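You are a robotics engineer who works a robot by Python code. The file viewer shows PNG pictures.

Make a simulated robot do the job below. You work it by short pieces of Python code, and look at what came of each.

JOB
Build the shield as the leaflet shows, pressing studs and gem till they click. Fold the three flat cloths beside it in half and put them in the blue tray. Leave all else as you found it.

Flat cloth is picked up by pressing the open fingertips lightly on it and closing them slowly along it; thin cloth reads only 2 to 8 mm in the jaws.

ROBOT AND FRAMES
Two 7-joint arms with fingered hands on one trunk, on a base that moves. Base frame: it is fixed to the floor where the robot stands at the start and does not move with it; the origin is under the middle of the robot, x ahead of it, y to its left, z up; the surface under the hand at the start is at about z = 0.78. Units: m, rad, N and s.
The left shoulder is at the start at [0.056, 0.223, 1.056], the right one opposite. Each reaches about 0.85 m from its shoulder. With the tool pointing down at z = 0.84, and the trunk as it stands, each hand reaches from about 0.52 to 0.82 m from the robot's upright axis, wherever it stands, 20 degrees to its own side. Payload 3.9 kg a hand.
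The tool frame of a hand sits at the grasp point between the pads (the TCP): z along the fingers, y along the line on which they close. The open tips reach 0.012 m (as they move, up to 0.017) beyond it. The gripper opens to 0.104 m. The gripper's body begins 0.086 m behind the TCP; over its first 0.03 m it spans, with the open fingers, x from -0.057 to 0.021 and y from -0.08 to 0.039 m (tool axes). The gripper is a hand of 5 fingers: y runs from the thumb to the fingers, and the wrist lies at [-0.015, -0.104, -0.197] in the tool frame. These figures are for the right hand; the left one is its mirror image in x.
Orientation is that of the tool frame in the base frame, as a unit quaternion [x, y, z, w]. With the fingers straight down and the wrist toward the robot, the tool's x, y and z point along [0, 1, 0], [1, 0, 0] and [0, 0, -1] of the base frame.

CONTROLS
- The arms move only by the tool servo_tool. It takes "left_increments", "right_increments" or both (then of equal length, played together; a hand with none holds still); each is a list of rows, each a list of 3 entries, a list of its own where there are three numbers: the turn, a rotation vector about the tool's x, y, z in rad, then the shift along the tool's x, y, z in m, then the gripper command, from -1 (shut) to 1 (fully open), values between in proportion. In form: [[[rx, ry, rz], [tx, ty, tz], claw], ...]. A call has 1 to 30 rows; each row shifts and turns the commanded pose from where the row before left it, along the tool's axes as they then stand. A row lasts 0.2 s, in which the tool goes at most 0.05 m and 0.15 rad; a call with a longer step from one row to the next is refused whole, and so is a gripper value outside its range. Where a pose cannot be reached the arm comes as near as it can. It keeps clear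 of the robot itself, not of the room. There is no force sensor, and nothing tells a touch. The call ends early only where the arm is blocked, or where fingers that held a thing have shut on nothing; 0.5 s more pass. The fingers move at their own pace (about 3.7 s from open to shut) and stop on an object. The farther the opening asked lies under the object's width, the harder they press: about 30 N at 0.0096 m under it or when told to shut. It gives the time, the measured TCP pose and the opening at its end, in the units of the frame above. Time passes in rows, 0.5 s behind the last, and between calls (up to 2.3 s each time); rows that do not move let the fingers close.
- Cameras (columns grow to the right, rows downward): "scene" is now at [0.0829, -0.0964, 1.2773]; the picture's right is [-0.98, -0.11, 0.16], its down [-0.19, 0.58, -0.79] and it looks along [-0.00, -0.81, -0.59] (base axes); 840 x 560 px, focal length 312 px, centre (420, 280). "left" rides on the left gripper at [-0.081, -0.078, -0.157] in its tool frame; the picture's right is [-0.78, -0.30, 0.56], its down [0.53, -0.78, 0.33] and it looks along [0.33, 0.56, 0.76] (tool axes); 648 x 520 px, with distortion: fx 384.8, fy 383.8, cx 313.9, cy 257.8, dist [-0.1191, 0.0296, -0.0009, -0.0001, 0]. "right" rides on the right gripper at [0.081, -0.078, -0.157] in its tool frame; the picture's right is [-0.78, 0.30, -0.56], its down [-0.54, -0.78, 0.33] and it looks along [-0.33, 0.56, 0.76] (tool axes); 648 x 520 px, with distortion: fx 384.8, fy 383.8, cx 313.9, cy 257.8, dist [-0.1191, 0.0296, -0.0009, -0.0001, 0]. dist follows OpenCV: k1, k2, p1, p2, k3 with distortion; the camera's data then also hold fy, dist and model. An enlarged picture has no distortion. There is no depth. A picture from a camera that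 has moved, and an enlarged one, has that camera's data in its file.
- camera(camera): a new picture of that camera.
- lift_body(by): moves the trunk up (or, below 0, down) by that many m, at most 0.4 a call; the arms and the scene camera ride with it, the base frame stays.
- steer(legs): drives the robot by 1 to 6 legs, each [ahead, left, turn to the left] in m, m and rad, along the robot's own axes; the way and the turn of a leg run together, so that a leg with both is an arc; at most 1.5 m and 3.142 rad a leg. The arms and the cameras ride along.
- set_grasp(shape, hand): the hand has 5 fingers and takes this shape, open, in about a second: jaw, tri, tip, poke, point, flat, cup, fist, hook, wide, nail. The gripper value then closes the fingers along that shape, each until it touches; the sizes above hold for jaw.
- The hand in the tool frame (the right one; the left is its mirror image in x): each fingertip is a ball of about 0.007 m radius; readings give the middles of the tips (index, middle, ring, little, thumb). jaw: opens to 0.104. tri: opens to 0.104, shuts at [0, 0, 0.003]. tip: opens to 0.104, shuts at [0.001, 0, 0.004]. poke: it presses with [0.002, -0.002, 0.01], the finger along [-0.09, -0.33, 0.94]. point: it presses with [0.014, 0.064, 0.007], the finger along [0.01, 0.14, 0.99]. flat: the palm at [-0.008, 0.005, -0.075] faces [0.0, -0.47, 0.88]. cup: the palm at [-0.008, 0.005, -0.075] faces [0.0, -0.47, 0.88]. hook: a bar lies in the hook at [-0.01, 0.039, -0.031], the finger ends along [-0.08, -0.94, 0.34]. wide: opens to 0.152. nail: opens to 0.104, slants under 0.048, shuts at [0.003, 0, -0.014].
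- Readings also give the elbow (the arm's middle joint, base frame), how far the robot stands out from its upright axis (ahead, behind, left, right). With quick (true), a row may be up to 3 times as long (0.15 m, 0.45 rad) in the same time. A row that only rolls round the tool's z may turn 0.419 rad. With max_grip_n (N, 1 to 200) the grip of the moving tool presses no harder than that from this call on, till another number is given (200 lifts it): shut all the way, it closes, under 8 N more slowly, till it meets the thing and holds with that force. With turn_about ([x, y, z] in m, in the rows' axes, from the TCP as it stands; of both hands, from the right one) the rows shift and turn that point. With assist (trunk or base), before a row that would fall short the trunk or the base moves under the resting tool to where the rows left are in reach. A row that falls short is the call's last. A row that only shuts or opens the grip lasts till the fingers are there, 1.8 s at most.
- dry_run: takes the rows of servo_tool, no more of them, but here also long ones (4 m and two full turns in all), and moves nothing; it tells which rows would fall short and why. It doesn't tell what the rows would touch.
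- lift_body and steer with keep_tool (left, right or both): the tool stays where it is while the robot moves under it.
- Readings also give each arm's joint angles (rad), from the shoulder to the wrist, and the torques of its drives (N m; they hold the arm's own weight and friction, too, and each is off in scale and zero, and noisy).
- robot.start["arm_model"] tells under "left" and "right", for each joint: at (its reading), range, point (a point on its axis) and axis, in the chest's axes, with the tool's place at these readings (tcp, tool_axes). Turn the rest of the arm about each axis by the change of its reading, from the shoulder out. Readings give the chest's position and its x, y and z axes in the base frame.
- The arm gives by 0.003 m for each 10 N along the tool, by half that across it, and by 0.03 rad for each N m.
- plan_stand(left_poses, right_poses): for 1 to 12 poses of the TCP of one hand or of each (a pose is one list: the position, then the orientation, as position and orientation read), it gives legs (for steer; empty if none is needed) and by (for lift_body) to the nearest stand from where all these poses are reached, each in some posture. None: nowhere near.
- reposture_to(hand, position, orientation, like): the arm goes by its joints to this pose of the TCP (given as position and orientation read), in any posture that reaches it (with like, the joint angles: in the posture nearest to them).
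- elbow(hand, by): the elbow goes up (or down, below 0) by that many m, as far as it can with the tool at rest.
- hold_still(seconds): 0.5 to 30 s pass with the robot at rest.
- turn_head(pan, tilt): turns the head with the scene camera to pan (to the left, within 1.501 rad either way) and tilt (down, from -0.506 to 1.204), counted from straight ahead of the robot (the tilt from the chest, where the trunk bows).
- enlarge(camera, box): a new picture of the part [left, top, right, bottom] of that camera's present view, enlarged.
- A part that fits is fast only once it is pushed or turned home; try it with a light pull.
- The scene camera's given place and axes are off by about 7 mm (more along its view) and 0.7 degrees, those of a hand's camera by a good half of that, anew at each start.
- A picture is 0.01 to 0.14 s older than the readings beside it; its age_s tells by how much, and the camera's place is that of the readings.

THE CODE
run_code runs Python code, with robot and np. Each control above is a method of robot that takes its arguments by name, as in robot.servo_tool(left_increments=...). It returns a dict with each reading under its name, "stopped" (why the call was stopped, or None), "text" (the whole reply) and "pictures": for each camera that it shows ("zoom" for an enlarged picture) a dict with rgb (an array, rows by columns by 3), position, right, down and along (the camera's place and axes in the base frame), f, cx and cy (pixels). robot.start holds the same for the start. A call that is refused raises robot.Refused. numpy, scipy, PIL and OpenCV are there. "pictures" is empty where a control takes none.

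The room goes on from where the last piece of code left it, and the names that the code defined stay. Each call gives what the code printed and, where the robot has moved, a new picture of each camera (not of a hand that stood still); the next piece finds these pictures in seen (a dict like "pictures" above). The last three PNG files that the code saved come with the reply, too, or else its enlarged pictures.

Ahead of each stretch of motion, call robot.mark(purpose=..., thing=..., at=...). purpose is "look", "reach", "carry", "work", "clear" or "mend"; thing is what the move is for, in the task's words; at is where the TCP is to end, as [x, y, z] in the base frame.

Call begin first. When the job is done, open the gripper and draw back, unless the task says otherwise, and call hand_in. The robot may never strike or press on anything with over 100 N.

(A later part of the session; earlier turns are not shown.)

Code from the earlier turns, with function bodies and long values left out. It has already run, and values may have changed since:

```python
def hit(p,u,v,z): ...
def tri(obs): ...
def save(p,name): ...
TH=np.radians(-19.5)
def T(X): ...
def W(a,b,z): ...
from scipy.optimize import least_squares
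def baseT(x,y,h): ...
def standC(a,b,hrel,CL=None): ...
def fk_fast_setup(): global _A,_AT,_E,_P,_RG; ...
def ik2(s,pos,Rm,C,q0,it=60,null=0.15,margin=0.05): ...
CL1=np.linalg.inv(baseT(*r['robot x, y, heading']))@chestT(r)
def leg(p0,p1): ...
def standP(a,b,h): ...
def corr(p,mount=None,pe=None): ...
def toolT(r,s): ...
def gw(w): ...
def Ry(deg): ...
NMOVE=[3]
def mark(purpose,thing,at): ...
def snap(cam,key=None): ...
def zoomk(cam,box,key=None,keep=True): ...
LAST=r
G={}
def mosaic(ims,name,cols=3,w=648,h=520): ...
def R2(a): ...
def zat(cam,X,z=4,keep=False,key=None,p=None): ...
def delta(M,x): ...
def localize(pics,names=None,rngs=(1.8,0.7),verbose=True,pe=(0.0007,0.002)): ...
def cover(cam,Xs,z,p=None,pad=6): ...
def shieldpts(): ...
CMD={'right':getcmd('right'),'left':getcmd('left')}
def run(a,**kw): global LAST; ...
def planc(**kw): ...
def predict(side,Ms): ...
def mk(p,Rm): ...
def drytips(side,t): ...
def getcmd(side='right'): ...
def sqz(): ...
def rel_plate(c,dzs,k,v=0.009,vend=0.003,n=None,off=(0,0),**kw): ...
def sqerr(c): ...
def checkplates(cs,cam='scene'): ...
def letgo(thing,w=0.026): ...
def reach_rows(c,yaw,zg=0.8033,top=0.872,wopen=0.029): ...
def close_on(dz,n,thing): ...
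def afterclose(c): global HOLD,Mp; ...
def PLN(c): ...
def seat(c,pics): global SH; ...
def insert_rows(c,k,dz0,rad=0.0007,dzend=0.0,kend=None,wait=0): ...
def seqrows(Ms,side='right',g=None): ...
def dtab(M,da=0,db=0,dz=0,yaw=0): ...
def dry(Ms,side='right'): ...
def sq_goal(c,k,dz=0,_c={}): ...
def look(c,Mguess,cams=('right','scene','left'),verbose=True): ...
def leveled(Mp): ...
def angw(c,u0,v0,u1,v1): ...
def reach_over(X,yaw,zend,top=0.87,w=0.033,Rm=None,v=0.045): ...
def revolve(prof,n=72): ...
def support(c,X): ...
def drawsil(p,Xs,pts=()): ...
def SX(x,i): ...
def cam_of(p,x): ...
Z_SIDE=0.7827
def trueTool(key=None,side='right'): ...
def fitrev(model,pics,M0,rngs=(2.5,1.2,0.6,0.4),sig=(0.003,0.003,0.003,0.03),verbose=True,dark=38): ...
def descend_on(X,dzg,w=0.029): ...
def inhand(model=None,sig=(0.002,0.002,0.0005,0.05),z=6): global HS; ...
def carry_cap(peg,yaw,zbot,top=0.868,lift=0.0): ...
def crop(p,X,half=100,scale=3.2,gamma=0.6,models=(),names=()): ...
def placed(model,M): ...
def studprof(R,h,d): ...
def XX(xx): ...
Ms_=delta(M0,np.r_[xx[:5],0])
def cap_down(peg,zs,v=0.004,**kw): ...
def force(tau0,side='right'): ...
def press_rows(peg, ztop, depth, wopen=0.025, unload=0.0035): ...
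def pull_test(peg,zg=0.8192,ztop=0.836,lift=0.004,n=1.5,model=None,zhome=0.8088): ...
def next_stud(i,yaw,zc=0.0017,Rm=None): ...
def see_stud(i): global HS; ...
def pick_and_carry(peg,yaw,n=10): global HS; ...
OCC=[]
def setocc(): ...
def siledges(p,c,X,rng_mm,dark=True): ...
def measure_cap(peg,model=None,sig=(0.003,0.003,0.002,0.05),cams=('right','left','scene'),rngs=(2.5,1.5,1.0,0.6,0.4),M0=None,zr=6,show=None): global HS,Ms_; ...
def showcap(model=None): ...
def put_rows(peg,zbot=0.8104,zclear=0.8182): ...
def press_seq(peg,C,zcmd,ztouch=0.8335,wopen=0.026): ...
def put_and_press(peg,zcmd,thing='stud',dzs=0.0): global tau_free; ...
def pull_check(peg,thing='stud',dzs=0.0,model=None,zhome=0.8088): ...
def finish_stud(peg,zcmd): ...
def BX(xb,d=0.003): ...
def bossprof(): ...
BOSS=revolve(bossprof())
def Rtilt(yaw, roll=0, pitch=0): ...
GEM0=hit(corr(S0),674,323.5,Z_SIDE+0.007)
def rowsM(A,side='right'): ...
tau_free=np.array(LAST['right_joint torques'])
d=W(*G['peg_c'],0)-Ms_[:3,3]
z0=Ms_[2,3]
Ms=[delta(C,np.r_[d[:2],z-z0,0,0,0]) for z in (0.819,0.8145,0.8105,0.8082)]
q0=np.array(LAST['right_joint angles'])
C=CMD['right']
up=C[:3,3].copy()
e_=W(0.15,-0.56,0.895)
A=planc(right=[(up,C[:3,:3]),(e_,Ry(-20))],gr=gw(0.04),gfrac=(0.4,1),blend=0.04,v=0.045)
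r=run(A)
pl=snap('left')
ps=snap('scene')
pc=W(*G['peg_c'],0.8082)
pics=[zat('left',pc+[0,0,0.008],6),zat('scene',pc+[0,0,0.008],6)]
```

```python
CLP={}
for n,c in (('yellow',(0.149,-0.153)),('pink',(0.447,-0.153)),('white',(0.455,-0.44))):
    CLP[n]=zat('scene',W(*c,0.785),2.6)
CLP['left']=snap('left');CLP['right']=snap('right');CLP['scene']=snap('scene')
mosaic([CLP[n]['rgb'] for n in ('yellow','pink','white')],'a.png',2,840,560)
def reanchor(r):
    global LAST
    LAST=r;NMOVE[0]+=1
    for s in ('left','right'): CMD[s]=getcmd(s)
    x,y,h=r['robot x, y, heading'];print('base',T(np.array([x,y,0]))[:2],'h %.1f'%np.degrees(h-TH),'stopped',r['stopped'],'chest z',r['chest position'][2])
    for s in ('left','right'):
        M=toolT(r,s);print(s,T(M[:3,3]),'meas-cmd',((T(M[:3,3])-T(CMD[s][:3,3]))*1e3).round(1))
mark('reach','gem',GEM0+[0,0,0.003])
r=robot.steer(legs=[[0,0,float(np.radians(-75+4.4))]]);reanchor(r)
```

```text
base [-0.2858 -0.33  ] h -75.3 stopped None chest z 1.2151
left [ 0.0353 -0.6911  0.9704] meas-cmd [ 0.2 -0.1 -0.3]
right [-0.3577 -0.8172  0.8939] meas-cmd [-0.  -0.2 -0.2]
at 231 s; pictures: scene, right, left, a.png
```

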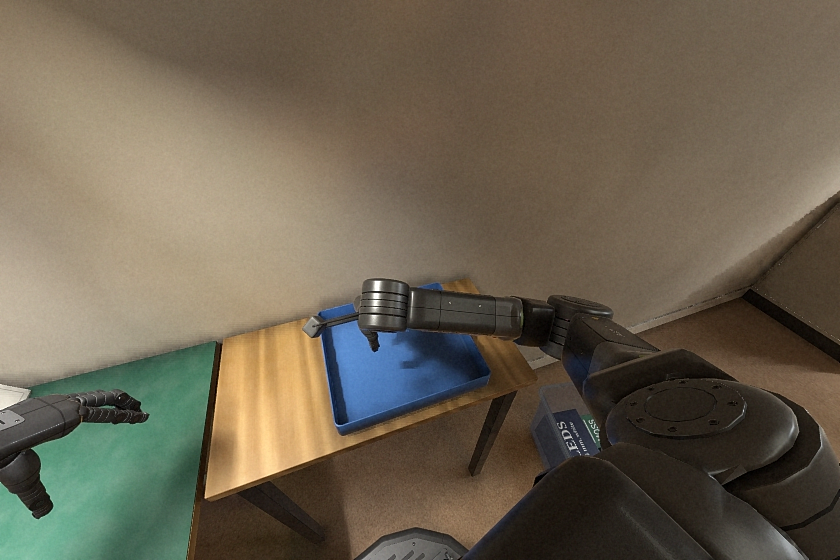

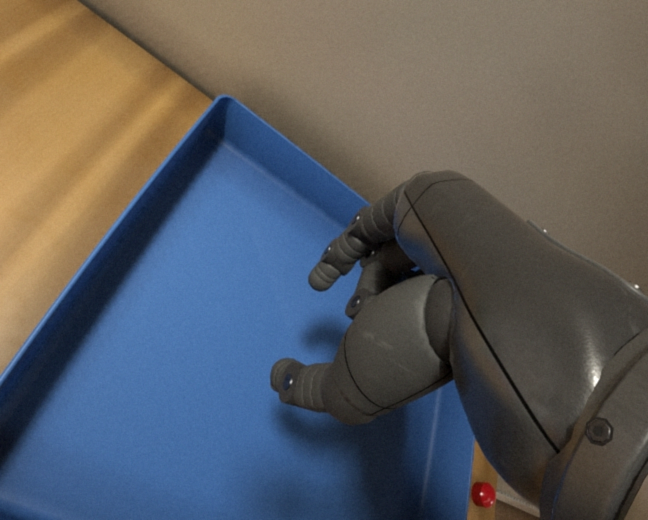

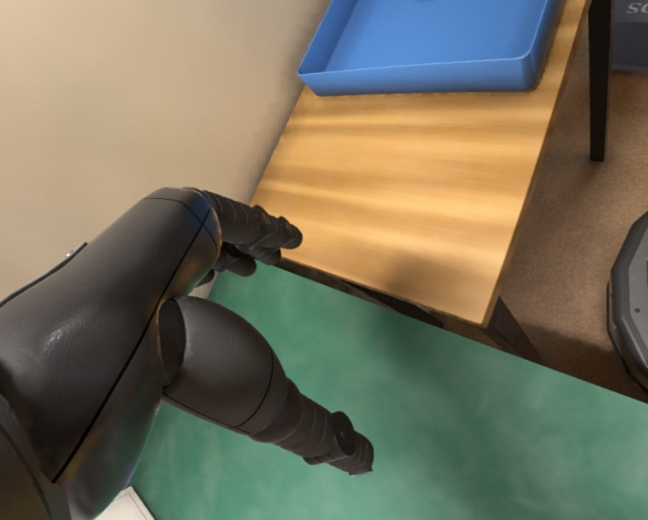

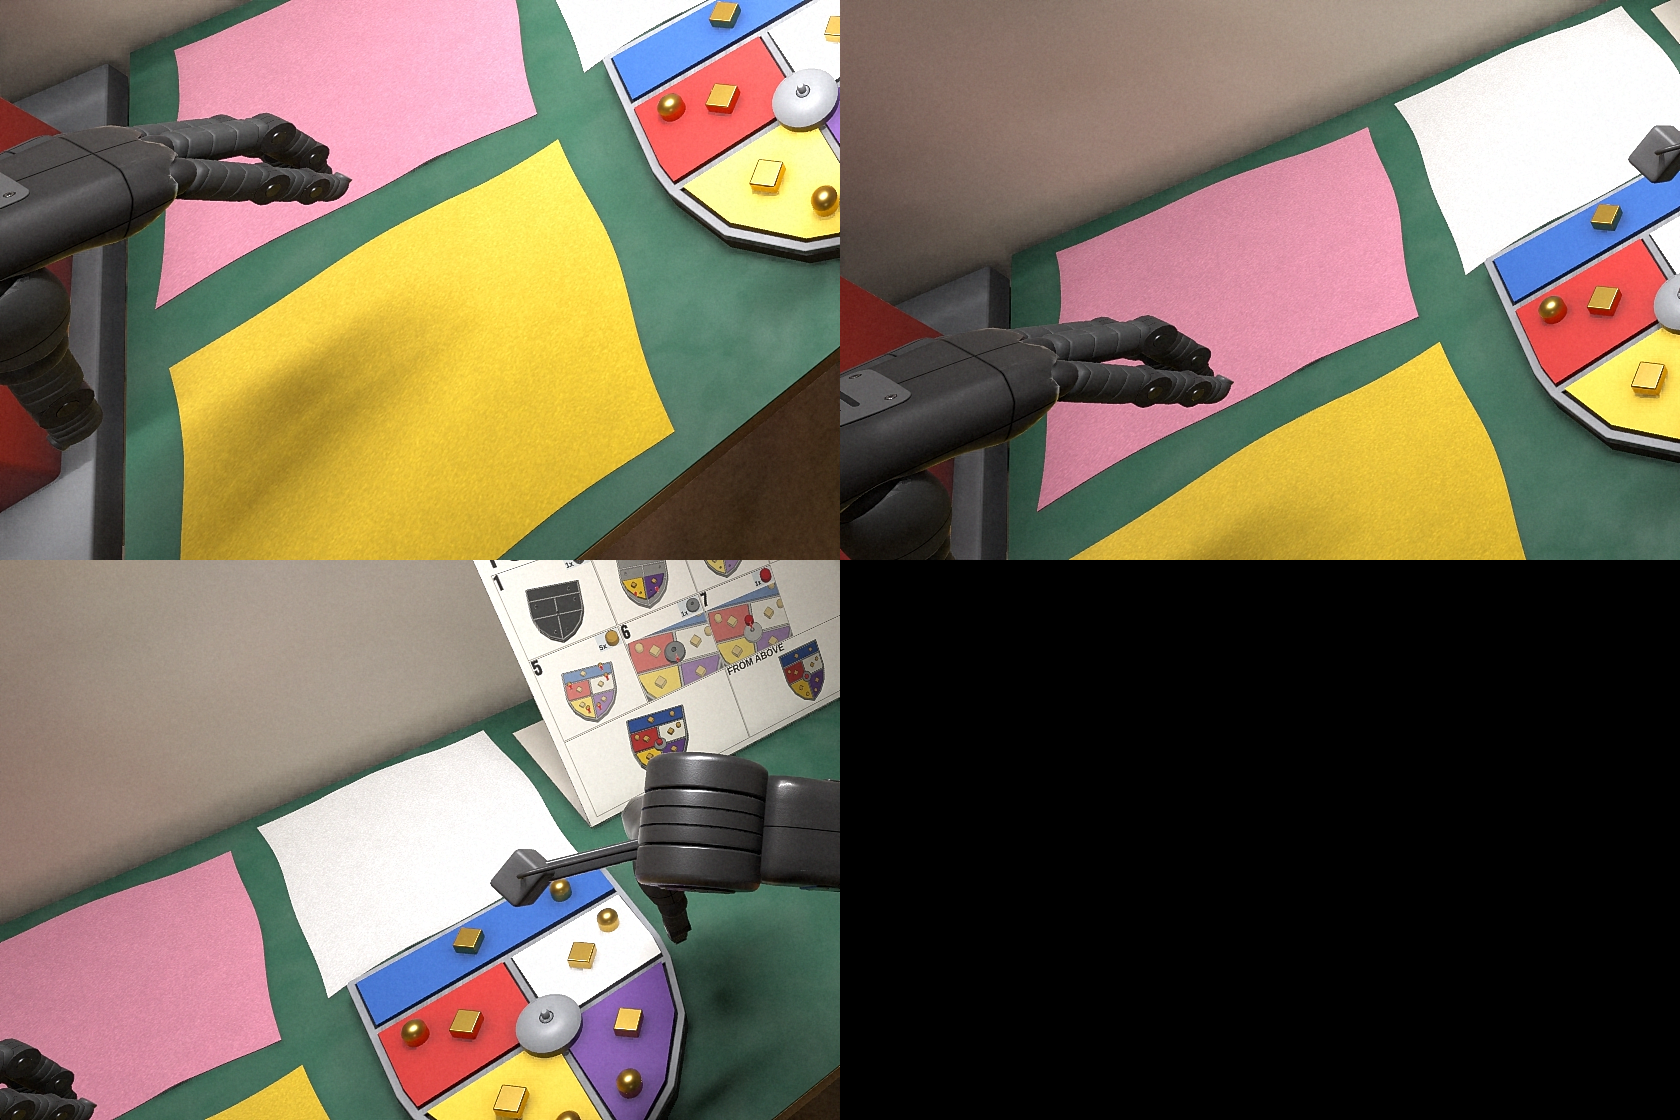

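```python
pr=snap('right');pl=snap('left');ps=snap('scene');TP={'right':pr,'left':pl,'scene':ps}
g=zoomk('right',[430,440,538,526.7],keep=False);save(g,'a.png')
print(T(hit(corr(pr),484,494,Z_SIDE+0.009)))
tz=zoomk('scene',[300,270,560,443.3],keep=False);save(tz,'b.png');TP['sz']=tz
tl=zoomk('left',[280,0,600,256.8],keep=False);save(tl,'c.png');TP['lz']=tl
```

```text
[-0.6594 -0.8024  0.7917]
at 231 s; pictures: a.png, b.png, c.png
```

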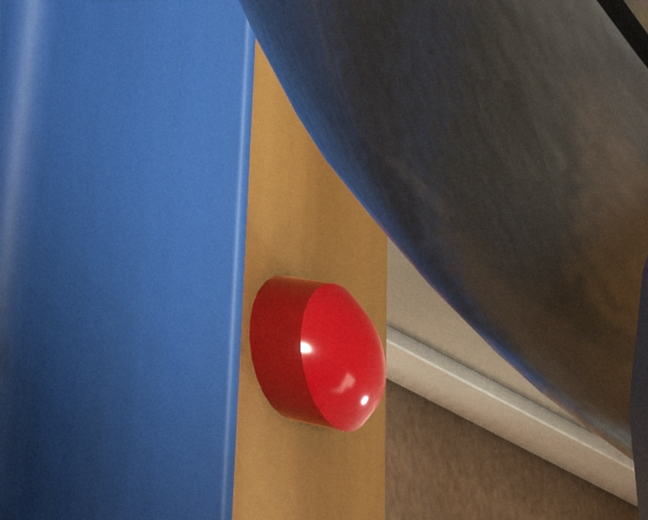

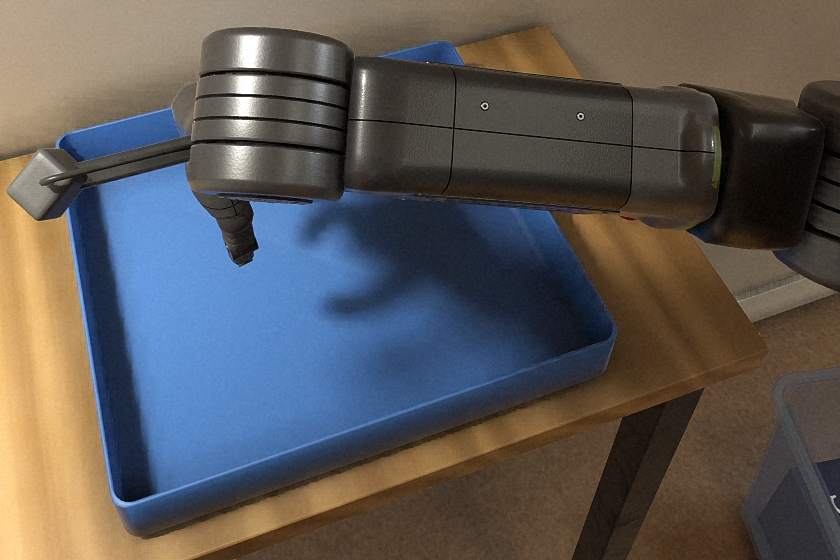

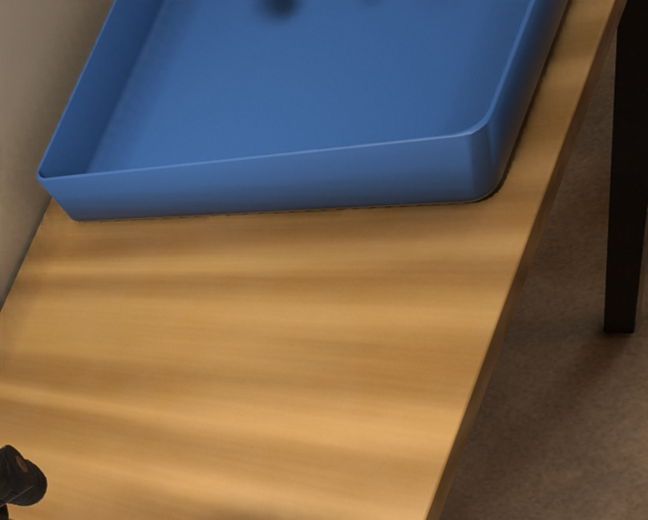

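```python
def fitcap(pics,X0,dims,zs=0.0005,rngs=(3,1.5,0.8,0.4)):
    x=np.r_[X0,dims];x0=x.copy();cs=[corr(p) for p in pics]
    XX=lambda x:revolve(studprof(*x[3:]))+x[:3]
    for rng in rngs:
        dat=[(c,siledges(p,c,XX(x),rng,False)) for p,c in zip(pics,cs)]
        f=lambda x:np.r_[np.concatenate([support(c,XX(x))[0][[e[0] for e in E]]-np.array([e[1] for e in E]) for c,E in dat]),(x[2]-x0[2])/zs*5,(x[3:]-x0[3:])/0.003]
        s=least_squares(f,x,loss='cauchy',f_scale=max(1.0,rng*1.5),x_scale=0.001);x=s.x
    print('n',[len(d[1]) for d in dat],'med %.2f'%np.median(abs(s.fun)),T(x[:3]),(x[3:]*1e3).round(2))
    fitcap.ims=[drawsil(p,[XX(x)],[e[2] for e in siledges(p,c,XX(x),0.4,False)]) for p,c in zip(pics,cs)]
    return x
X0=hit(corr(pr),484,494,Z_SIDE+0.009);X0[2]=0.7832
xg=fitcap([g],X0,[0.0105,0.0114,0.0058]);mosaic(fitcap.ims,'a.png',1)
cz,cl,cr=corr(tz),corr(tl),corr(pr)
print(tri([(cz,121,503),(cl,482,127)]),T(tri([(cz,121,503),(cl,482,127)])[0]))
X,res=tri([(cz,59,139),(cl,39,177),(cr,221,97)]);print(T(X),res)
zr=X[2]
for uv in ((121,503),(59,139),(450,42),(615,333)):print(T(hit(cz,*uv,zr)))
```

```text
n [48] med 0.31 [-0.662  -0.8023  0.7832] [11.8  11.24  5.64]
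(array([-0.2081, -0.8324,  0.8322]), array([0.0004, 0.0004])) [-0.2544 -0.6867  0.8322]
[-0.2542 -0.9753  0.8331] [0.0009 0.0002 0.001 ]
[-0.2545 -0.6867  0.8331]
[-0.254  -0.9765  0.8331]
[-0.5784 -0.9749  0.8331]
[-0.5746 -0.686   0.8331]
at 231 s; pictures: a.png
```

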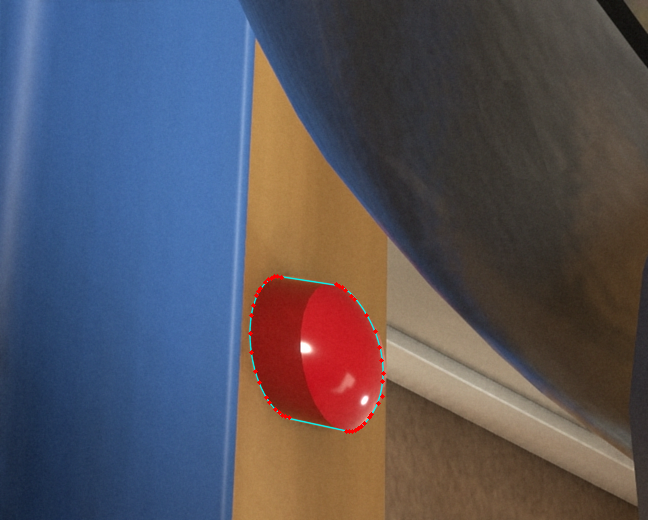

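```python
GEM=revolve(studprof(0.0118,0.0113,0.0057));GEM0=xg[:3].copy()
Rg=Ry(-95);C=CMD['right'];tp=GEM0+[0,0,0.0102+0.0025]-0.0003*Rg[:,0]-0.0005*Rg[:,1];ov=tp.copy();ov[2]=0.875
A=planc(right=[(ov,Rg),(tp,Rg)],gr=gw(0.037),blend=0.035,vend=0.004,v=0.045)
Ms=rowsM(A);print(np.array([T(M[:3,3]) for M in Ms]).round(3));predict('right',Ms[::3]+[Ms[-1]]);d=robot.dry_run(**A);assert 'every row' in d['text']
mark('reach','gem',tp);r=run(A)
a=zat('right',GEM0+[0,0,0.006],6);b=zat('scene',GEM0+[0,0,0.006],6)
Ms_=fitrev(GEM,[a],mk(GEM0,np.eye(3)),sig=(0.003,0.003,0.0005,0.0001),rngs=(3,1.5,0.7,0.4))
HS=np.linalg.inv(toolT(LAST,'right'))@Ms_;print('gem in tool',HS[:3,3]*1e3,r['right_fingertips']);mosaic([fitrev.ims[0],b['rgb']],'a.png',2)
```

```text
[[-0.373 -0.816  0.893]
 [-0.403 -0.815  0.891]
 [-0.445 -0.813  0.889]
 [-0.487 -0.811  0.886]
 [-0.529 -0.808  0.883]
 [-0.571 -0.806  0.881]
 [-0.612 -0.804  0.878]
 [-0.649 -0.802  0.871]
 [-0.662 -0.802  0.843]
 [-0.662 -0.802  0.815]
 [-0.662 -0.802  0.8  ]
 [-0.662 -0.802  0.796]]
pred [ 0.72  0.8  -0.96  2.09  0.42 -1.58  1.25] err 0.0000 margin 0.42 elbow [-0.67  -0.617  1.042] wrist [-0.386 -0.711  1.09 ]
pred [ 0.56  1.18 -0.87  2.17  0.53 -1.29  1.26] err 0.0000 margin 0.35 elbow [-0.761 -0.558  1.104] wrist [-0.497 -0.705  1.083]
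pred [ 0.37  1.58 -0.86  2.09  0.61 -0.83  1.31] err 0.0000 margin 0.42 elbow [-0.807 -0.501  1.208] wrist [-0.62  -0.699  1.075]
pred [ 0.27  1.55 -0.95  1.91  0.45 -0.61  1.41] err 0.0000 margin 0.61 elbow [-0.807 -0.501  1.198] wrist [-0.668 -0.696  1.013]
pred [ 0.26  1.51 -0.96  1.87  0.4  -0.6   1.43] err 0.0000 margin 0.65 elbow [-0.804 -0.504  1.183] wrist [-0.668 -0.696  0.993]
t 234.8 stopped None
right T [-0.6624 -0.8021  0.7962] yaw -94.87 z [-0.0003  0.002 ] w 0.0384 q [0.171, 1.506, -0.864, 1.874, 0.408, -0.613, 1.415] tau [7.42, 12.68, 5.15, 0.52, -0.56, 0.04, -0.01] elb [-0.8073 -0.5033  1.181 ]
  meas-cmd mm [-0.19 -0.38  0.3 ] [ 0.11 -0.02  0.13]
fit n [48] med 0.50 at [-0.6628 -0.8027  0.7833] axis a,b deg [-0. -0.]
gem in tool [-0.3182  0.644  12.8794] [[-0.0001, 0.027, 0.0043], [-0.0087, -0.0042, -0.047], [-0.0255, -0.0066, -0.0554], [-0.0358, -0.0079, -0.0619], [-0.0002, -0.0262, 0.0031]]
at 235 s; pictures: scene, right, a.png
```

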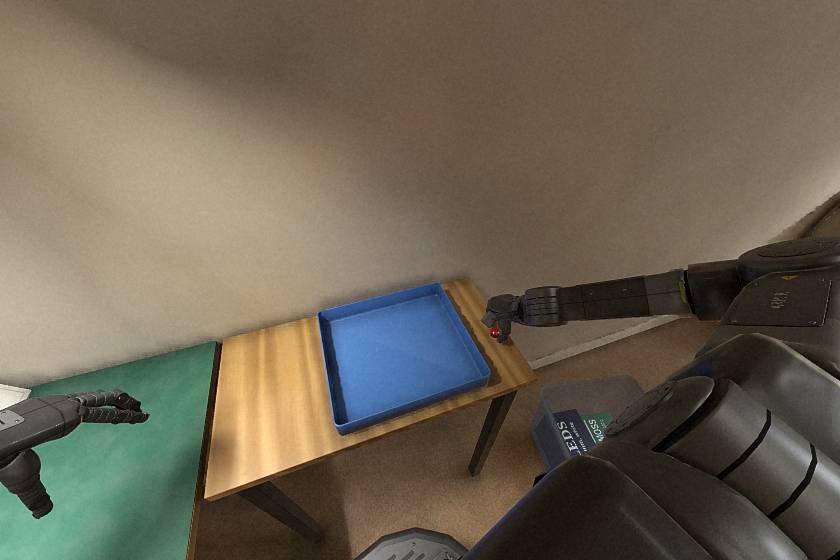

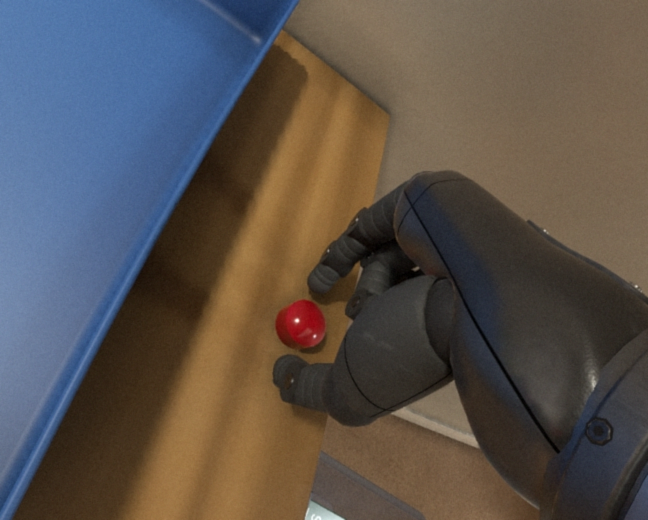

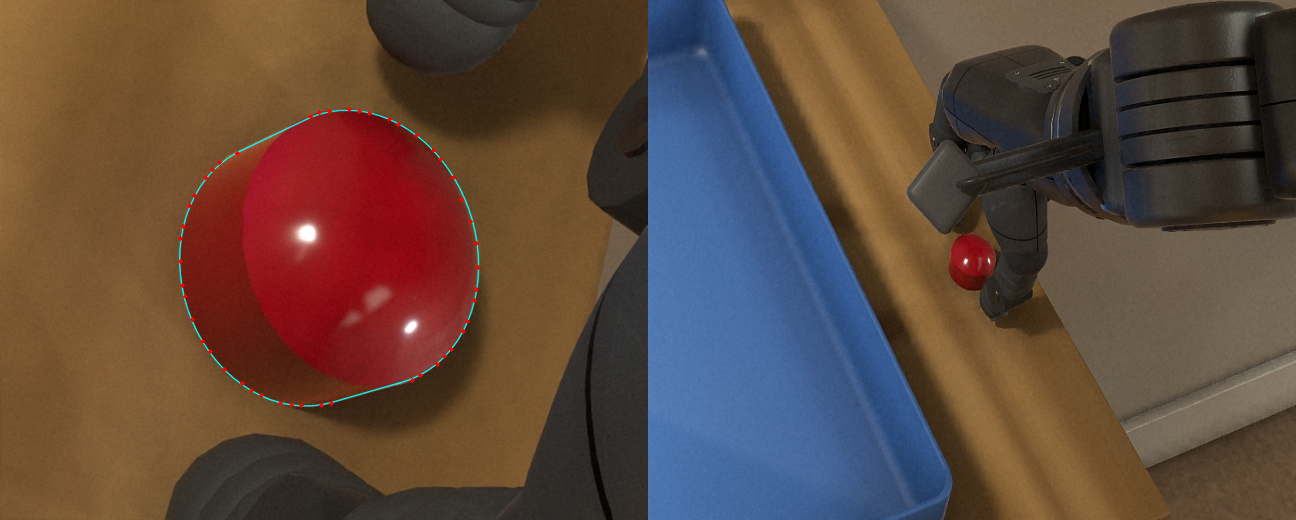

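```python
TP['scene2']=snap('scene');TP['sz2']=zoomk('scene',[300,270,560,443.3],keep=False)
C=CMD['right'];A=seqrows([delta(C,np.r_[C[:3,:3]@np.array([-0.0006,0.0008,0.0026]),0,0,0])],g=gw(0.032));A['right_increments']+=[[[0,0,0],[0,0,0],-1.0]]
r=run(A,max_grip_n=10);print(r['right_fingertips']);setocc()
a=zat('right',GEM0+[0,0,0.006],6)
Ms_=fitrev(GEM,[a],mk(GEM0,np.eye(3)),sig=(0.003,0.003,0.0005,0.03),rngs=(3,1.5,0.7,0.4))
HS=np.linalg.inv(toolT(LAST,'right'))@Ms_;print('gem in tool',HS[:3,3]*1e3);mosaic(fitrev.ims,'a.png',1)
qR=np.array([0.773,0.354,-1.22,1.747,0.152,-1.662,1.161]);qL=np.array(LAST['left_joint angles']);print(qL,_RG['left'],_RG['right'])
def both(Cc,ctr,yaw=0,half=0.10,roll=8,z=0.793,pitch=0,qs=None):
    u=Ry(yaw)[:,0];out=[]
    for s,sg,q0 in (('left',1,qL),('right',-1,qR)):
        q,e,m,P=ik2(s,W(*ctr,z)+sg*half*u,Rtilt(yaw,sg*roll,pitch),Cc,q0);out.append((m,e,T(P[3]),q))
    return out
for st in ((-0.283,-0.33,-4.4),(-0.283,-0.33,8),(-0.30,-0.30,5),(-0.33,-0.27,0),(-0.35,-0.25,0)):
    Cc=standC(*st,CL1);o=both(Cc,(0.149,-0.153));o2=both(Cc,(0.149,-0.153),z=0.98)
    q,e,m,P=ik2('right',W(*G['peg_c'],0.84),Ry(st[2]-6),Cc,qR)
    print(st,'yellow',['%.2f e%.3f'%x[:2] for x in o+o2],[x[2].round(2) for x in o],'gem %.2f'%m)
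```

```text
t 236.7 stopped None
right T [-0.6627 -0.8023  0.7934] yaw -94.99 z [-0.0003  0.002 ] w 0.0195 q [0.169, 1.499, -0.866, 1.866, 0.403, -0.609, 1.415] tau [7.15, 12.72, 4.94, 0.71, -0.5, 0.07, 0.02] elb [-0.8073 -0.5033  1.179 ]
  meas-cmd mm [0.23 0.17 0.1 ] [ 0.11 -0.02  0.01]
[[0.0003, 0.0153, 0.005], [-0.0093, -0.0043, -0.0526], [-0.0249, -0.0069, -0.0613], [-0.0368, -0.0071, -0.0664], [0.0003, -0.0166, 0.0034]]
fit n [23] med 0.34 at [-0.6634 -0.8009  0.7844] axis a,b deg [-0.8 -0.1]
gem in tool [-0.8485 -1.3066  8.9928]
[ 1.038  1.129 -1.056  1.981  1.494 -1.031 -0.213] [[-1.1519  2.9671]
 [-0.4014  2.5656]
 [-2.5656  2.5656]
 [ 0.0349  2.5133]
 [-2.8623  2.8623]
 [-2.0071  2.0071]
 [-3.002   3.002 ]] [[-1.1519  2.9671]
 [-0.4014  2.5656]
 [-2.5656  2.5656]
 [ 0.0349  2.5133]
 [-2.8623  2.8623]
 [-2.0071  2.0071]
 [-3.002   3.002 ]]
(-0.283, -0.33, -4.4) yellow ['0.57 e0.000', '0.47 e0.000', '0.29 e0.000', '0.36 e0.000'] [array([-0.16,  0.18,  1.1 ]), array([-0.07, -0.58,  0.97])] gem 0.47
(-0.283, -0.33, 8) yellow ['0.72 e0.000', '0.56 e0.000', '0.46 e0.000', '0.25 e0.000'] [array([-0.2 ,  0.16,  1.05]), array([-0.03, -0.59,  0.96])] gem 0.44
(-0.3, -0.3, 5) yellow ['0.71 e0.000', '0.63 e0.000', '0.45 e0.000', '0.31 e0.000'] [array([-0.19,  0.17,  1.04]), array([-0.06, -0.58,  0.97])] gem 0.52
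(-0.33, -0.27, 0) yellow ['0.74 e0.000', '0.66 e0.000', '0.47 e0.000', '0.40 e0.000'] [array([-0.18,  0.19,  1.04]), array([-0.1 , -0.56,  0.98])] gem 0.67
(-0.35, -0.25, 0) yellow ['0.80 e0.000', '0.69 e0.000', '0.55 e0.000', '0.45 e0.000'] [array([-0.18,  0.19,  1.03]), array([-0.11, -0.55,  0.98])] gem 0.73
at 237 s; pictures: scene, right, a.png
```

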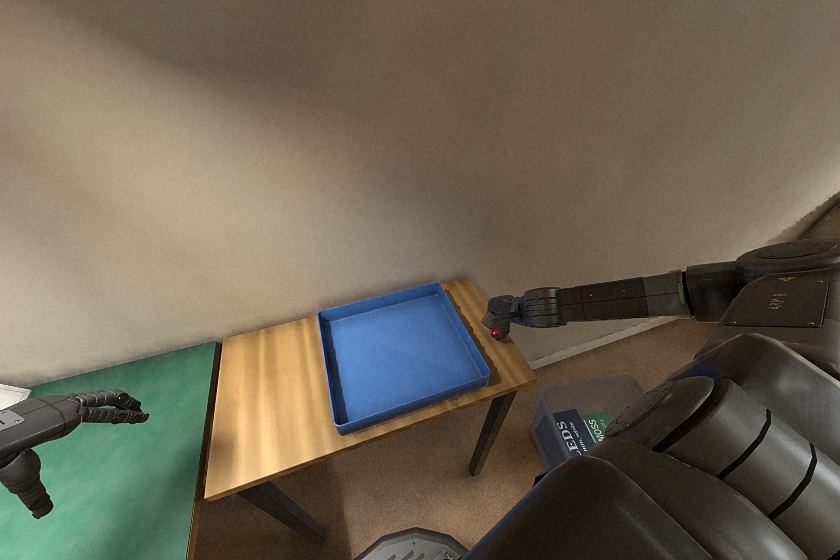

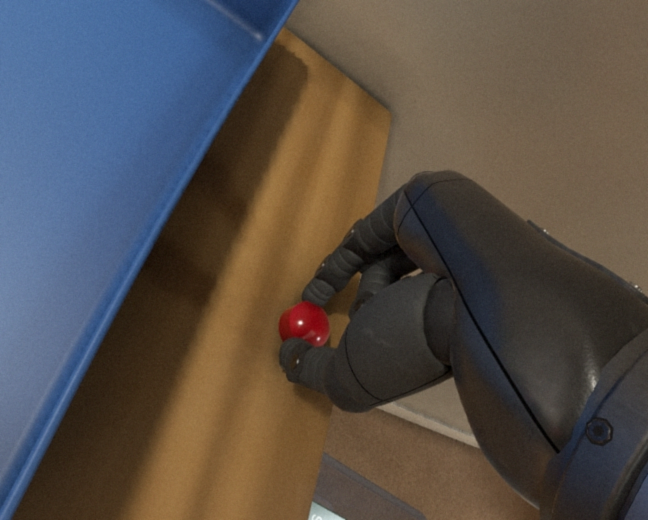

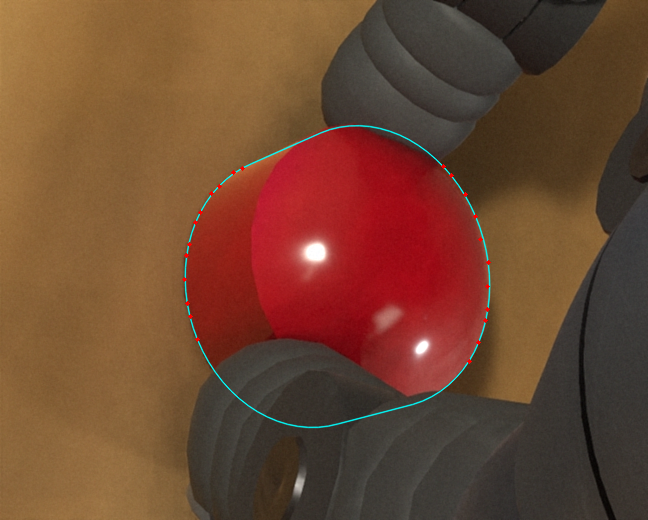

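```python
def basenow(): return tuple(LAST['robot x, y, heading'])
def ahead(M,p1): # the pose now that becomes M once the base stands at p1
    return baseT(*basenow())@np.linalg.inv(baseT(*p1))@M
p1=standP(-0.32,-0.28,0)
Mov=ahead(mk(W(*G['peg_c'],0.885),Ry(-12)),p1);print(T(Mov[:3,3]))
C=CMD['right'];up=C[:3,3].copy();up[2]=0.885
A=planc(right=[(up,C[:3,:3]),(Mov[:3,3],Mov[:3,:3])],blend=0.04,v=0.044)
Ms=rowsM(A);print(np.array([T(M[:3,3]) for M in Ms]).round(3));d=robot.dry_run(**A);assert 'every row' in d['text']
mark('carry','gem',W(*G['peg_c'],0.85));r=run(A)
assert r['right_grip_width']>0.015
r=robot.steer(legs=[leg(basenow(),p1)]);reanchor(r);print(r['right_grip_width'])
```

```text
[-0.323  -0.8407  0.885 ]
[[-0.663 -0.803  0.808]
 [-0.663 -0.803  0.838]
 [-0.656 -0.803  0.872]
 [-0.628 -0.806  0.885]
 [-0.588 -0.811  0.885]
 [-0.547 -0.815  0.885]
 [-0.507 -0.82   0.885]
 [-0.466 -0.825  0.885]
 [-0.426 -0.829  0.885]
 [-0.385 -0.834  0.885]
 [-0.353 -0.837  0.885]
 [-0.332 -0.84   0.885]
 [-0.323 -0.841  0.885]]
t 240.5 stopped None
right T [-0.3231 -0.8406  0.8849] yaw -87.41 z [ 0.0043 -0.0012] w 0.0186 q [0.744, 0.63, -0.942, 1.941, 0.363, -1.571, 1.15] tau [14.25, 3.67, 5.0, 3.64, -0.66, 0.21, -0.01] elb [-0.6224 -0.6331  1.018 ]
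  meas-cmd mm [-0.1  0.1 -0.1] [-0.15 -0.21 -0.08]
base [-0.319  -0.2817] h -0.0 stopped None chest z 1.2148
left [ 0.1103 -0.0635  0.9703] meas-cmd [-0.2  1.  -0.4]
right [ 0.163  -0.4488  0.8854] meas-cmd [-0.2 -0.2 -0.1]
0.0198
at 244 s; pictures: scene, right, left
```

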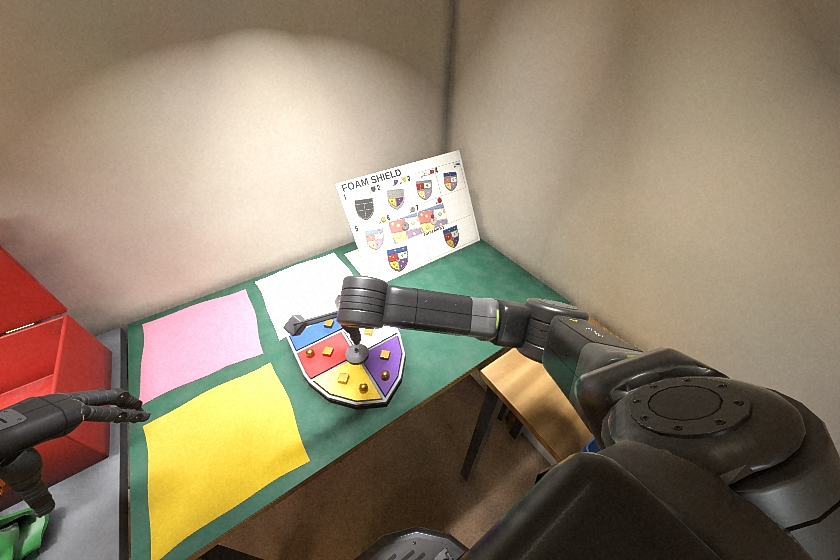

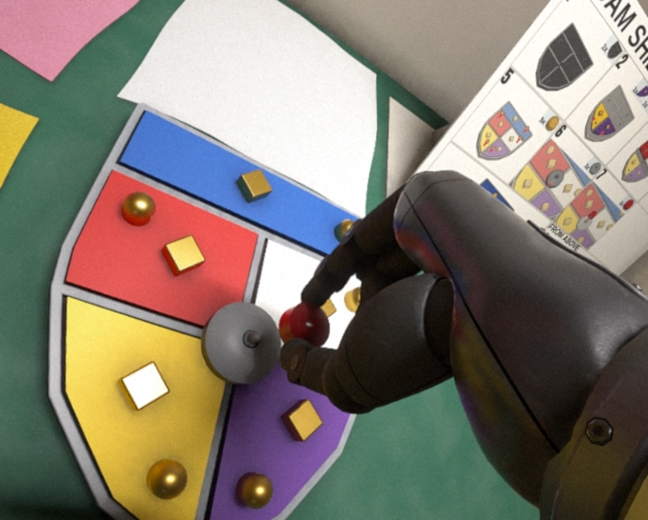

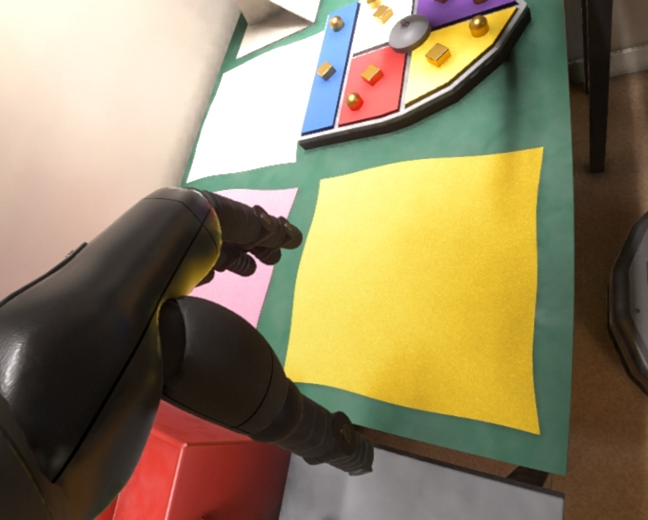

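```python
for cam in ('right','left','scene'):
    p=snap(cam);localize(cover(cam,shieldpts(),{'right':2.2,'scene':5,'left':3.5}[cam],p),rngs=(3.5,1.8,0.7),pe=(0.003,0.004))
Mt=trueTool();setocc();M0=Mt@HS
pics=[zat(cam,M0[:3,3]+[0,0,0.005],6) for cam in ('right','scene')]
Ms_=fitrev(GEM,pics[:1],M0,sig=(0.002,0.002,0.001,0.05));print((np.linalg.inv(Mt)@Ms_)[:3,3]*1e3);mosaic([fitrev.ims[0],pics[1]['rgb']],'a.png',2)
print(T(Mt[:3,3])-T(toolT(LAST,'right')[:3,3]))
```

```text
right103 n 645 med 0.14 [-0.69  0.57 -0.19] [-0.073 -0.047  0.083]
left103 n 572 med 0.09 [-0.79  0.06 -0.3 ] [ 0.017 -0.089  0.069]
scene103 n 580 med 0.09 [-0.23  1.16 -0.37] [-0.104 -0.037  0.042]
fit n [26] med 0.31 at [ 0.1618 -0.4502  0.8752] axis a,b deg [ 1.3 -0.2]
[-1.7237 -0.3652 10.1573]
[-0.0005  0.0002 -0.    ]
at 244 s; pictures: a.png
```

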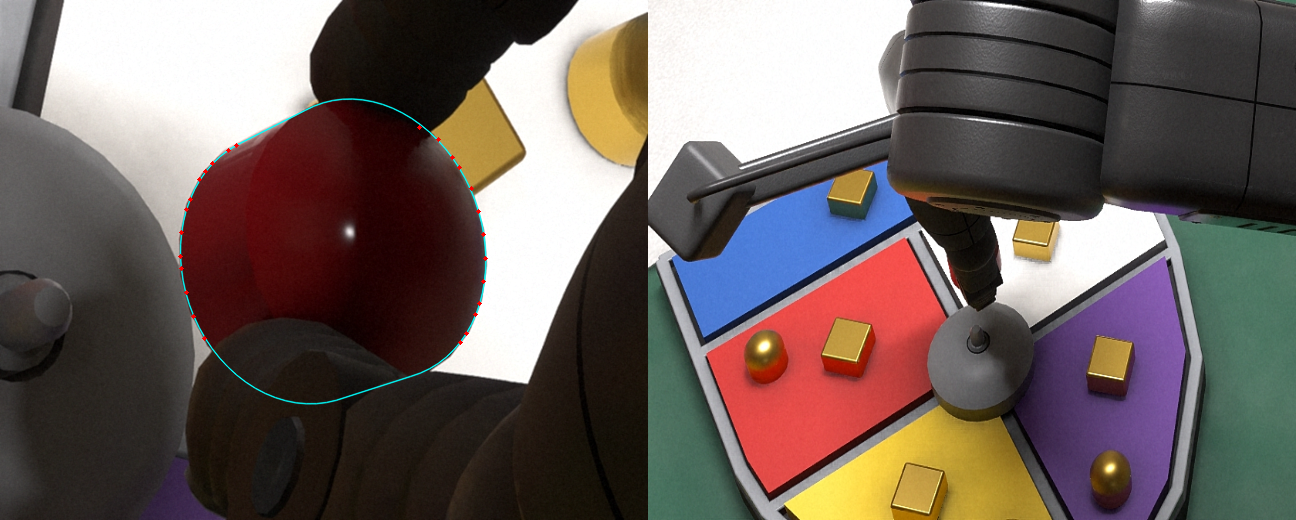

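```python
HS=np.linalg.inv(Mt)@Ms_
C=CMD['right'];d=W(*G['peg_c'],0.8385)-Ms_[:3,3];tp=C[:3,3]+d;mid=tp.copy();mid[2]=0.87
A=planc(right=[(mid,C[:3,:3]),(tp,C[:3,:3])],blend=0.01,v=0.025,vend=0.004)
mark('carry','gem',tp-[0,0,0.011]);r=run(A)
measure_cap('c',GEM,cams=('right','left'));mosaic([p['rgb'] for p in measure_cap.pics],'b.png',2)
```

```text
t 245.3 stopped None
right T [ 0.1657 -0.4445  0.8488] yaw -12.35 z [0.0026 0.003 ] w 0.018 q [0.695, 0.606, -0.972, 1.873, 0.298, -1.491, 1.164] tau [13.54, 2.94, 4.74, 4.05, -0.72, 0.28, -0.01] elb [-0.1215 -0.6785  1.005 ]
  meas-cmd mm [-0.27 -0.69  0.02] [ 0.01  0.06 -0.03]
fit n [23, 23] med 0.34 at [ 0.1648 -0.445   0.8386] axis a,b deg [-1.7  0.9]
bottom - peg mm [0.28 0.36] z 0.8386 in tool [-0.82 -0.49 10.3 ] [-0.7  1.7]
at 245 s; pictures: scene, right, a.png, b.png
```

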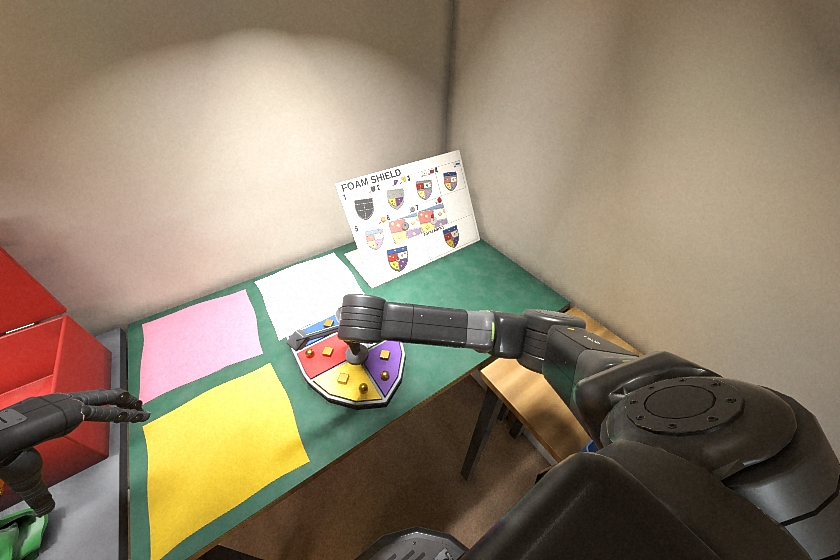

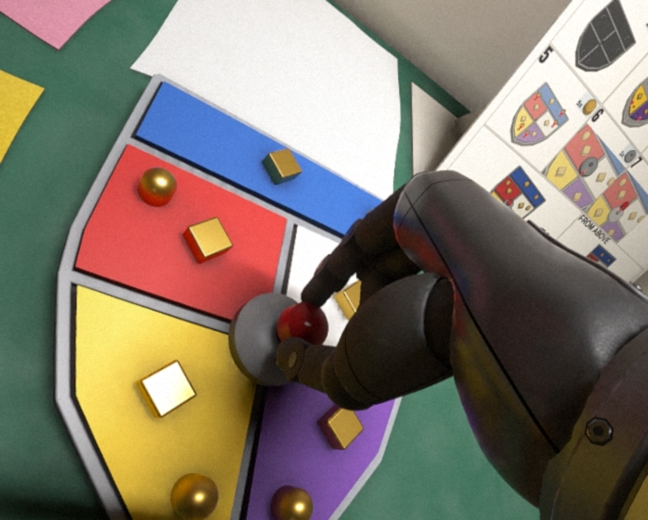

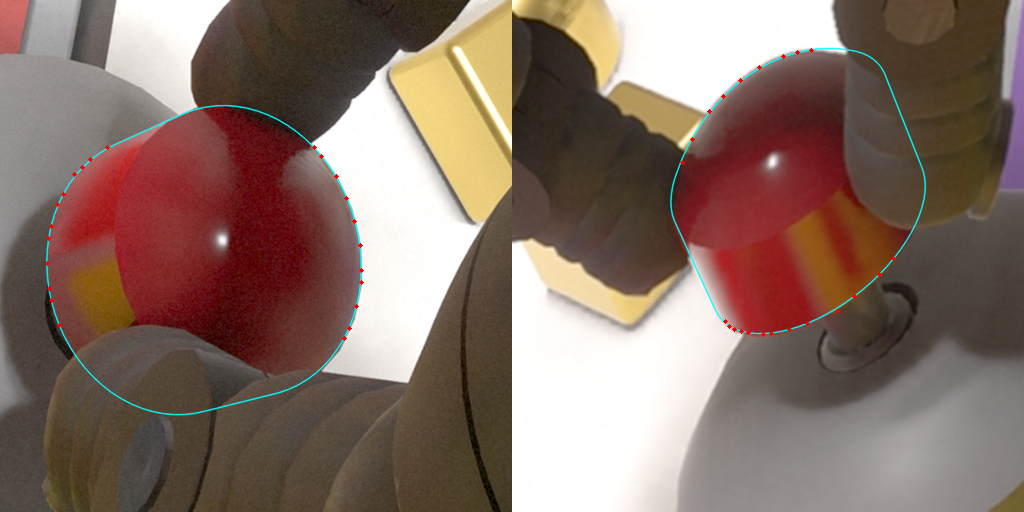

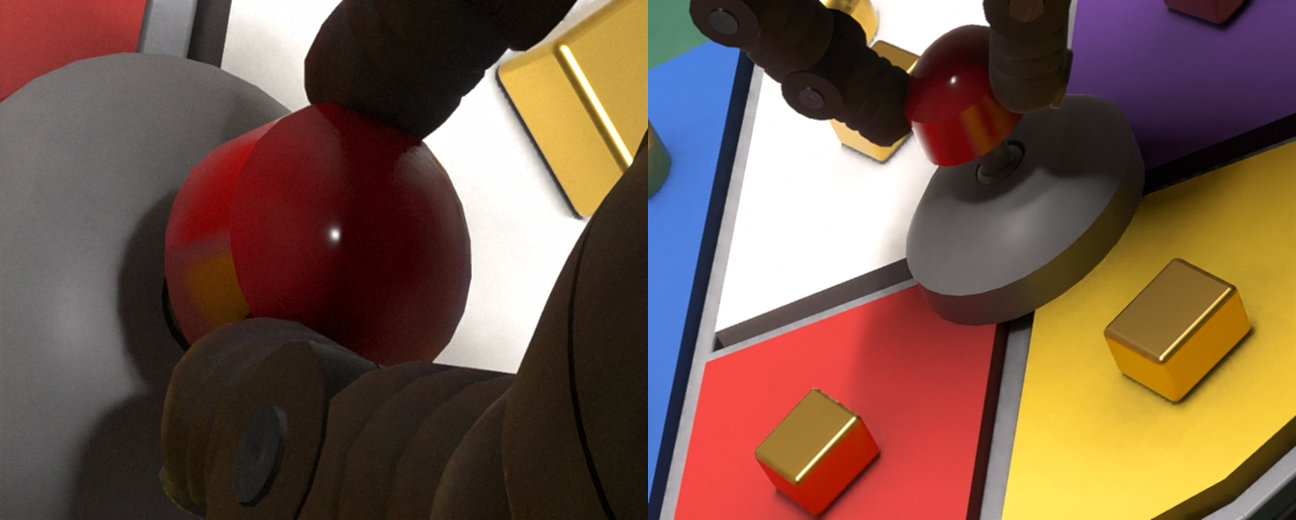

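```python
dzs=0.018;tau_free=np.array(LAST['right_joint torques'])
Mp_=put_rows('c',0.8104+dzs,0.8182+dzs);Ms,gs=press_seq('c',Mp_[-1],0.8187+dzs,0.8335+dzs,wopen=0.031)
mark('carry','gem',Mp_[-1][:3,3]);r=run(seqrows(Mp_));print(force(tau_free))
AP=seqrows(Ms)
for row,g_ in zip(AP['right_increments'],gs):row[2]=g_
AP['right_increments'][0][:2]=[[0,0,0],[0,0,0]];AP['right_increments'][4][:2]=[[0,0,0],[0,0,0]];Mend=Ms[-1]
measure_cap('c',GEM,cams=('right','left'),rngs=(2,1,0.6,0.4))
print(np.array([T(M[:3,3]) for M in Ms]).round(4))
```

```text
t 247.1 stopped None
right T [ 0.1661 -0.4445  0.8386] yaw -12.35 z [0.0026 0.003 ] w 0.018 q [0.681, 0.6, -0.979, 1.852, 0.283, -1.466, 1.166] tau [14.95, 2.36, 4.93, 3.62, -0.96, 0.47, 0.04] elb [-0.1234 -0.676   1.002 ]
  meas-cmd mm [ 0.37 -0.25  0.  ] [ 0.01  0.06 -0.03]
[ 3.8946 -0.2104 -0.8202]
fit n [23, 25] med 0.48 at [ 0.1652 -0.4454  0.8281] axis a,b deg [-2.2  3.5]
bottom - peg mm [ 0.67 -0.02] z 0.8281 in tool [-1.13 -0.46 10.42] [-3.1  2.7]
[[ 0.1657 -0.4442  0.8386]
 [ 0.1657 -0.4442  0.8436]
 [ 0.1657 -0.4447  0.8504]
 [ 0.1658 -0.4453  0.8554]
 [ 0.1658 -0.4453  0.8554]
 [ 0.1658 -0.4453  0.8504]
 [ 0.1658 -0.4453  0.8458]
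 [ 0.1658 -0.4453  0.8412]
 [ 0.1658 -0.4453  0.8366]]
at 247 s; pictures: scene, right, a.png
```

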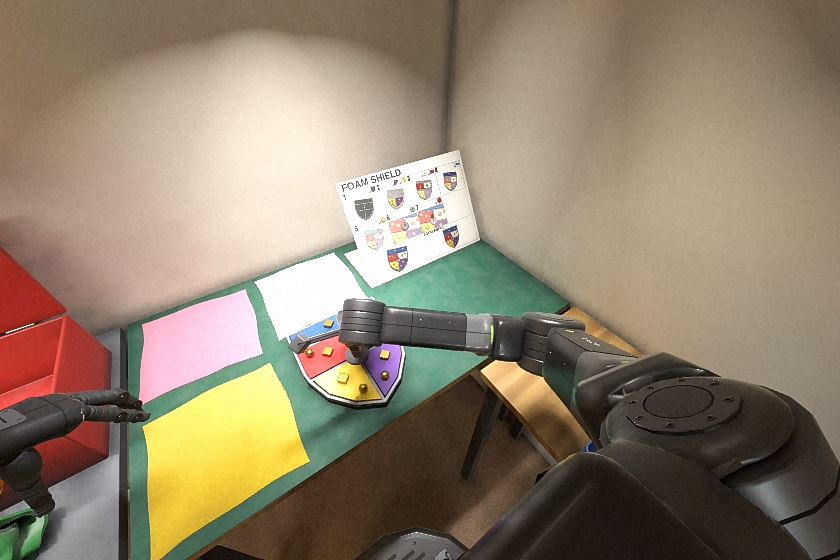

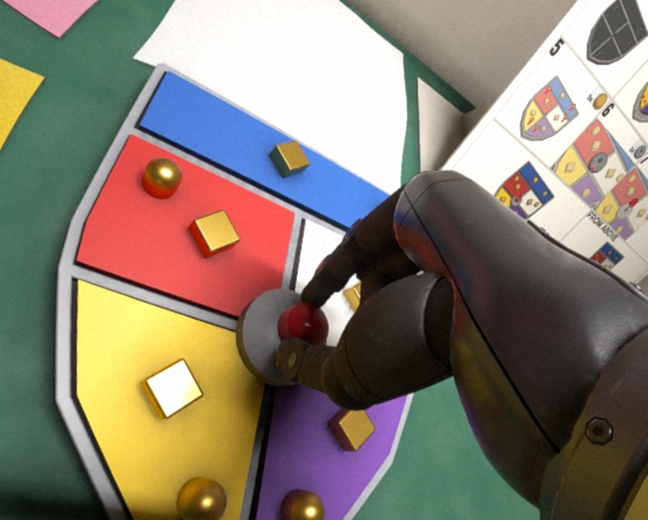

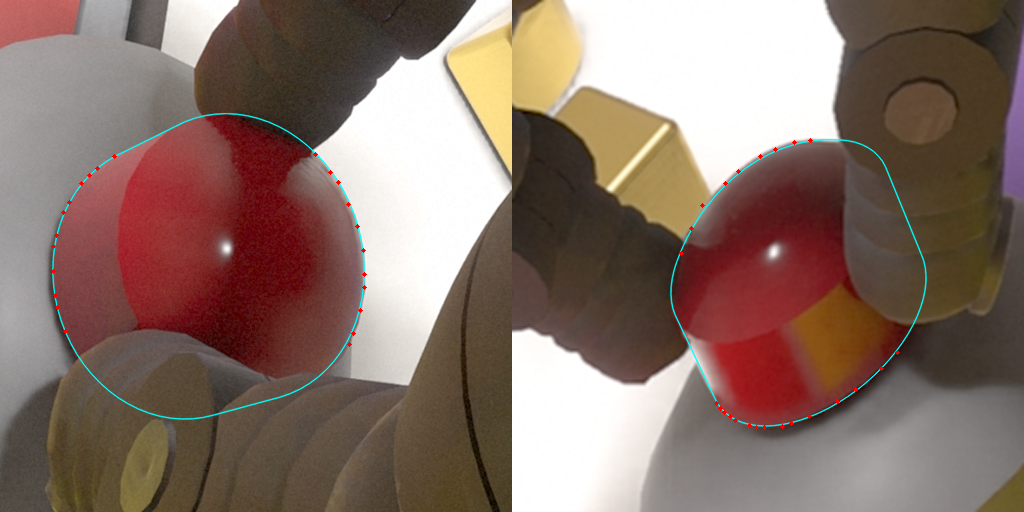

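```python
mark('work','gem',Mend[:3,3]);r=run(AP,max_grip_n=30);print(r['right_fingertips'][0],r['right_fingertips'][4],force(tau_free))
measure_cap('c',GEM,cams=('right','left'),M0=mk(W(*G['peg_c'],0.8268),np.eye(3)),rngs=(1.5,1,0.6,0.4))
```

```text
t 250.3 stopped None
right T [ 0.1664 -0.4441  0.8469] yaw -12.35 z [0.0124 0.005 ] w 0.0009 q [0.684, 0.599, -0.965, 1.861, 0.286, -1.475, 1.159] tau [6.83, 3.6, 0.44, -1.46, 0.42, -0.13, -0.11] elb [-0.1231 -0.6769  1.002 ]
  meas-cmd mm [ 0.63  1.17 10.31] [-0.06 -0.5  -0.03]
[0.0009, 0.009, 0.0052] [-0.001, -0.0103, 0.0041] [  6.9949  -1.6916 -20.083 ]
fit n [24, 26] med 0.44 at [ 0.1647 -0.4454  0.8267] axis a,b deg [-1.7  2.4]
bottom - peg mm [ 0.17 -0.07] z 0.8267 in tool [-1.77 -0.9  20.2 ] [-2.4  1.5]
at 250 s; pictures: scene, right, a.png
```

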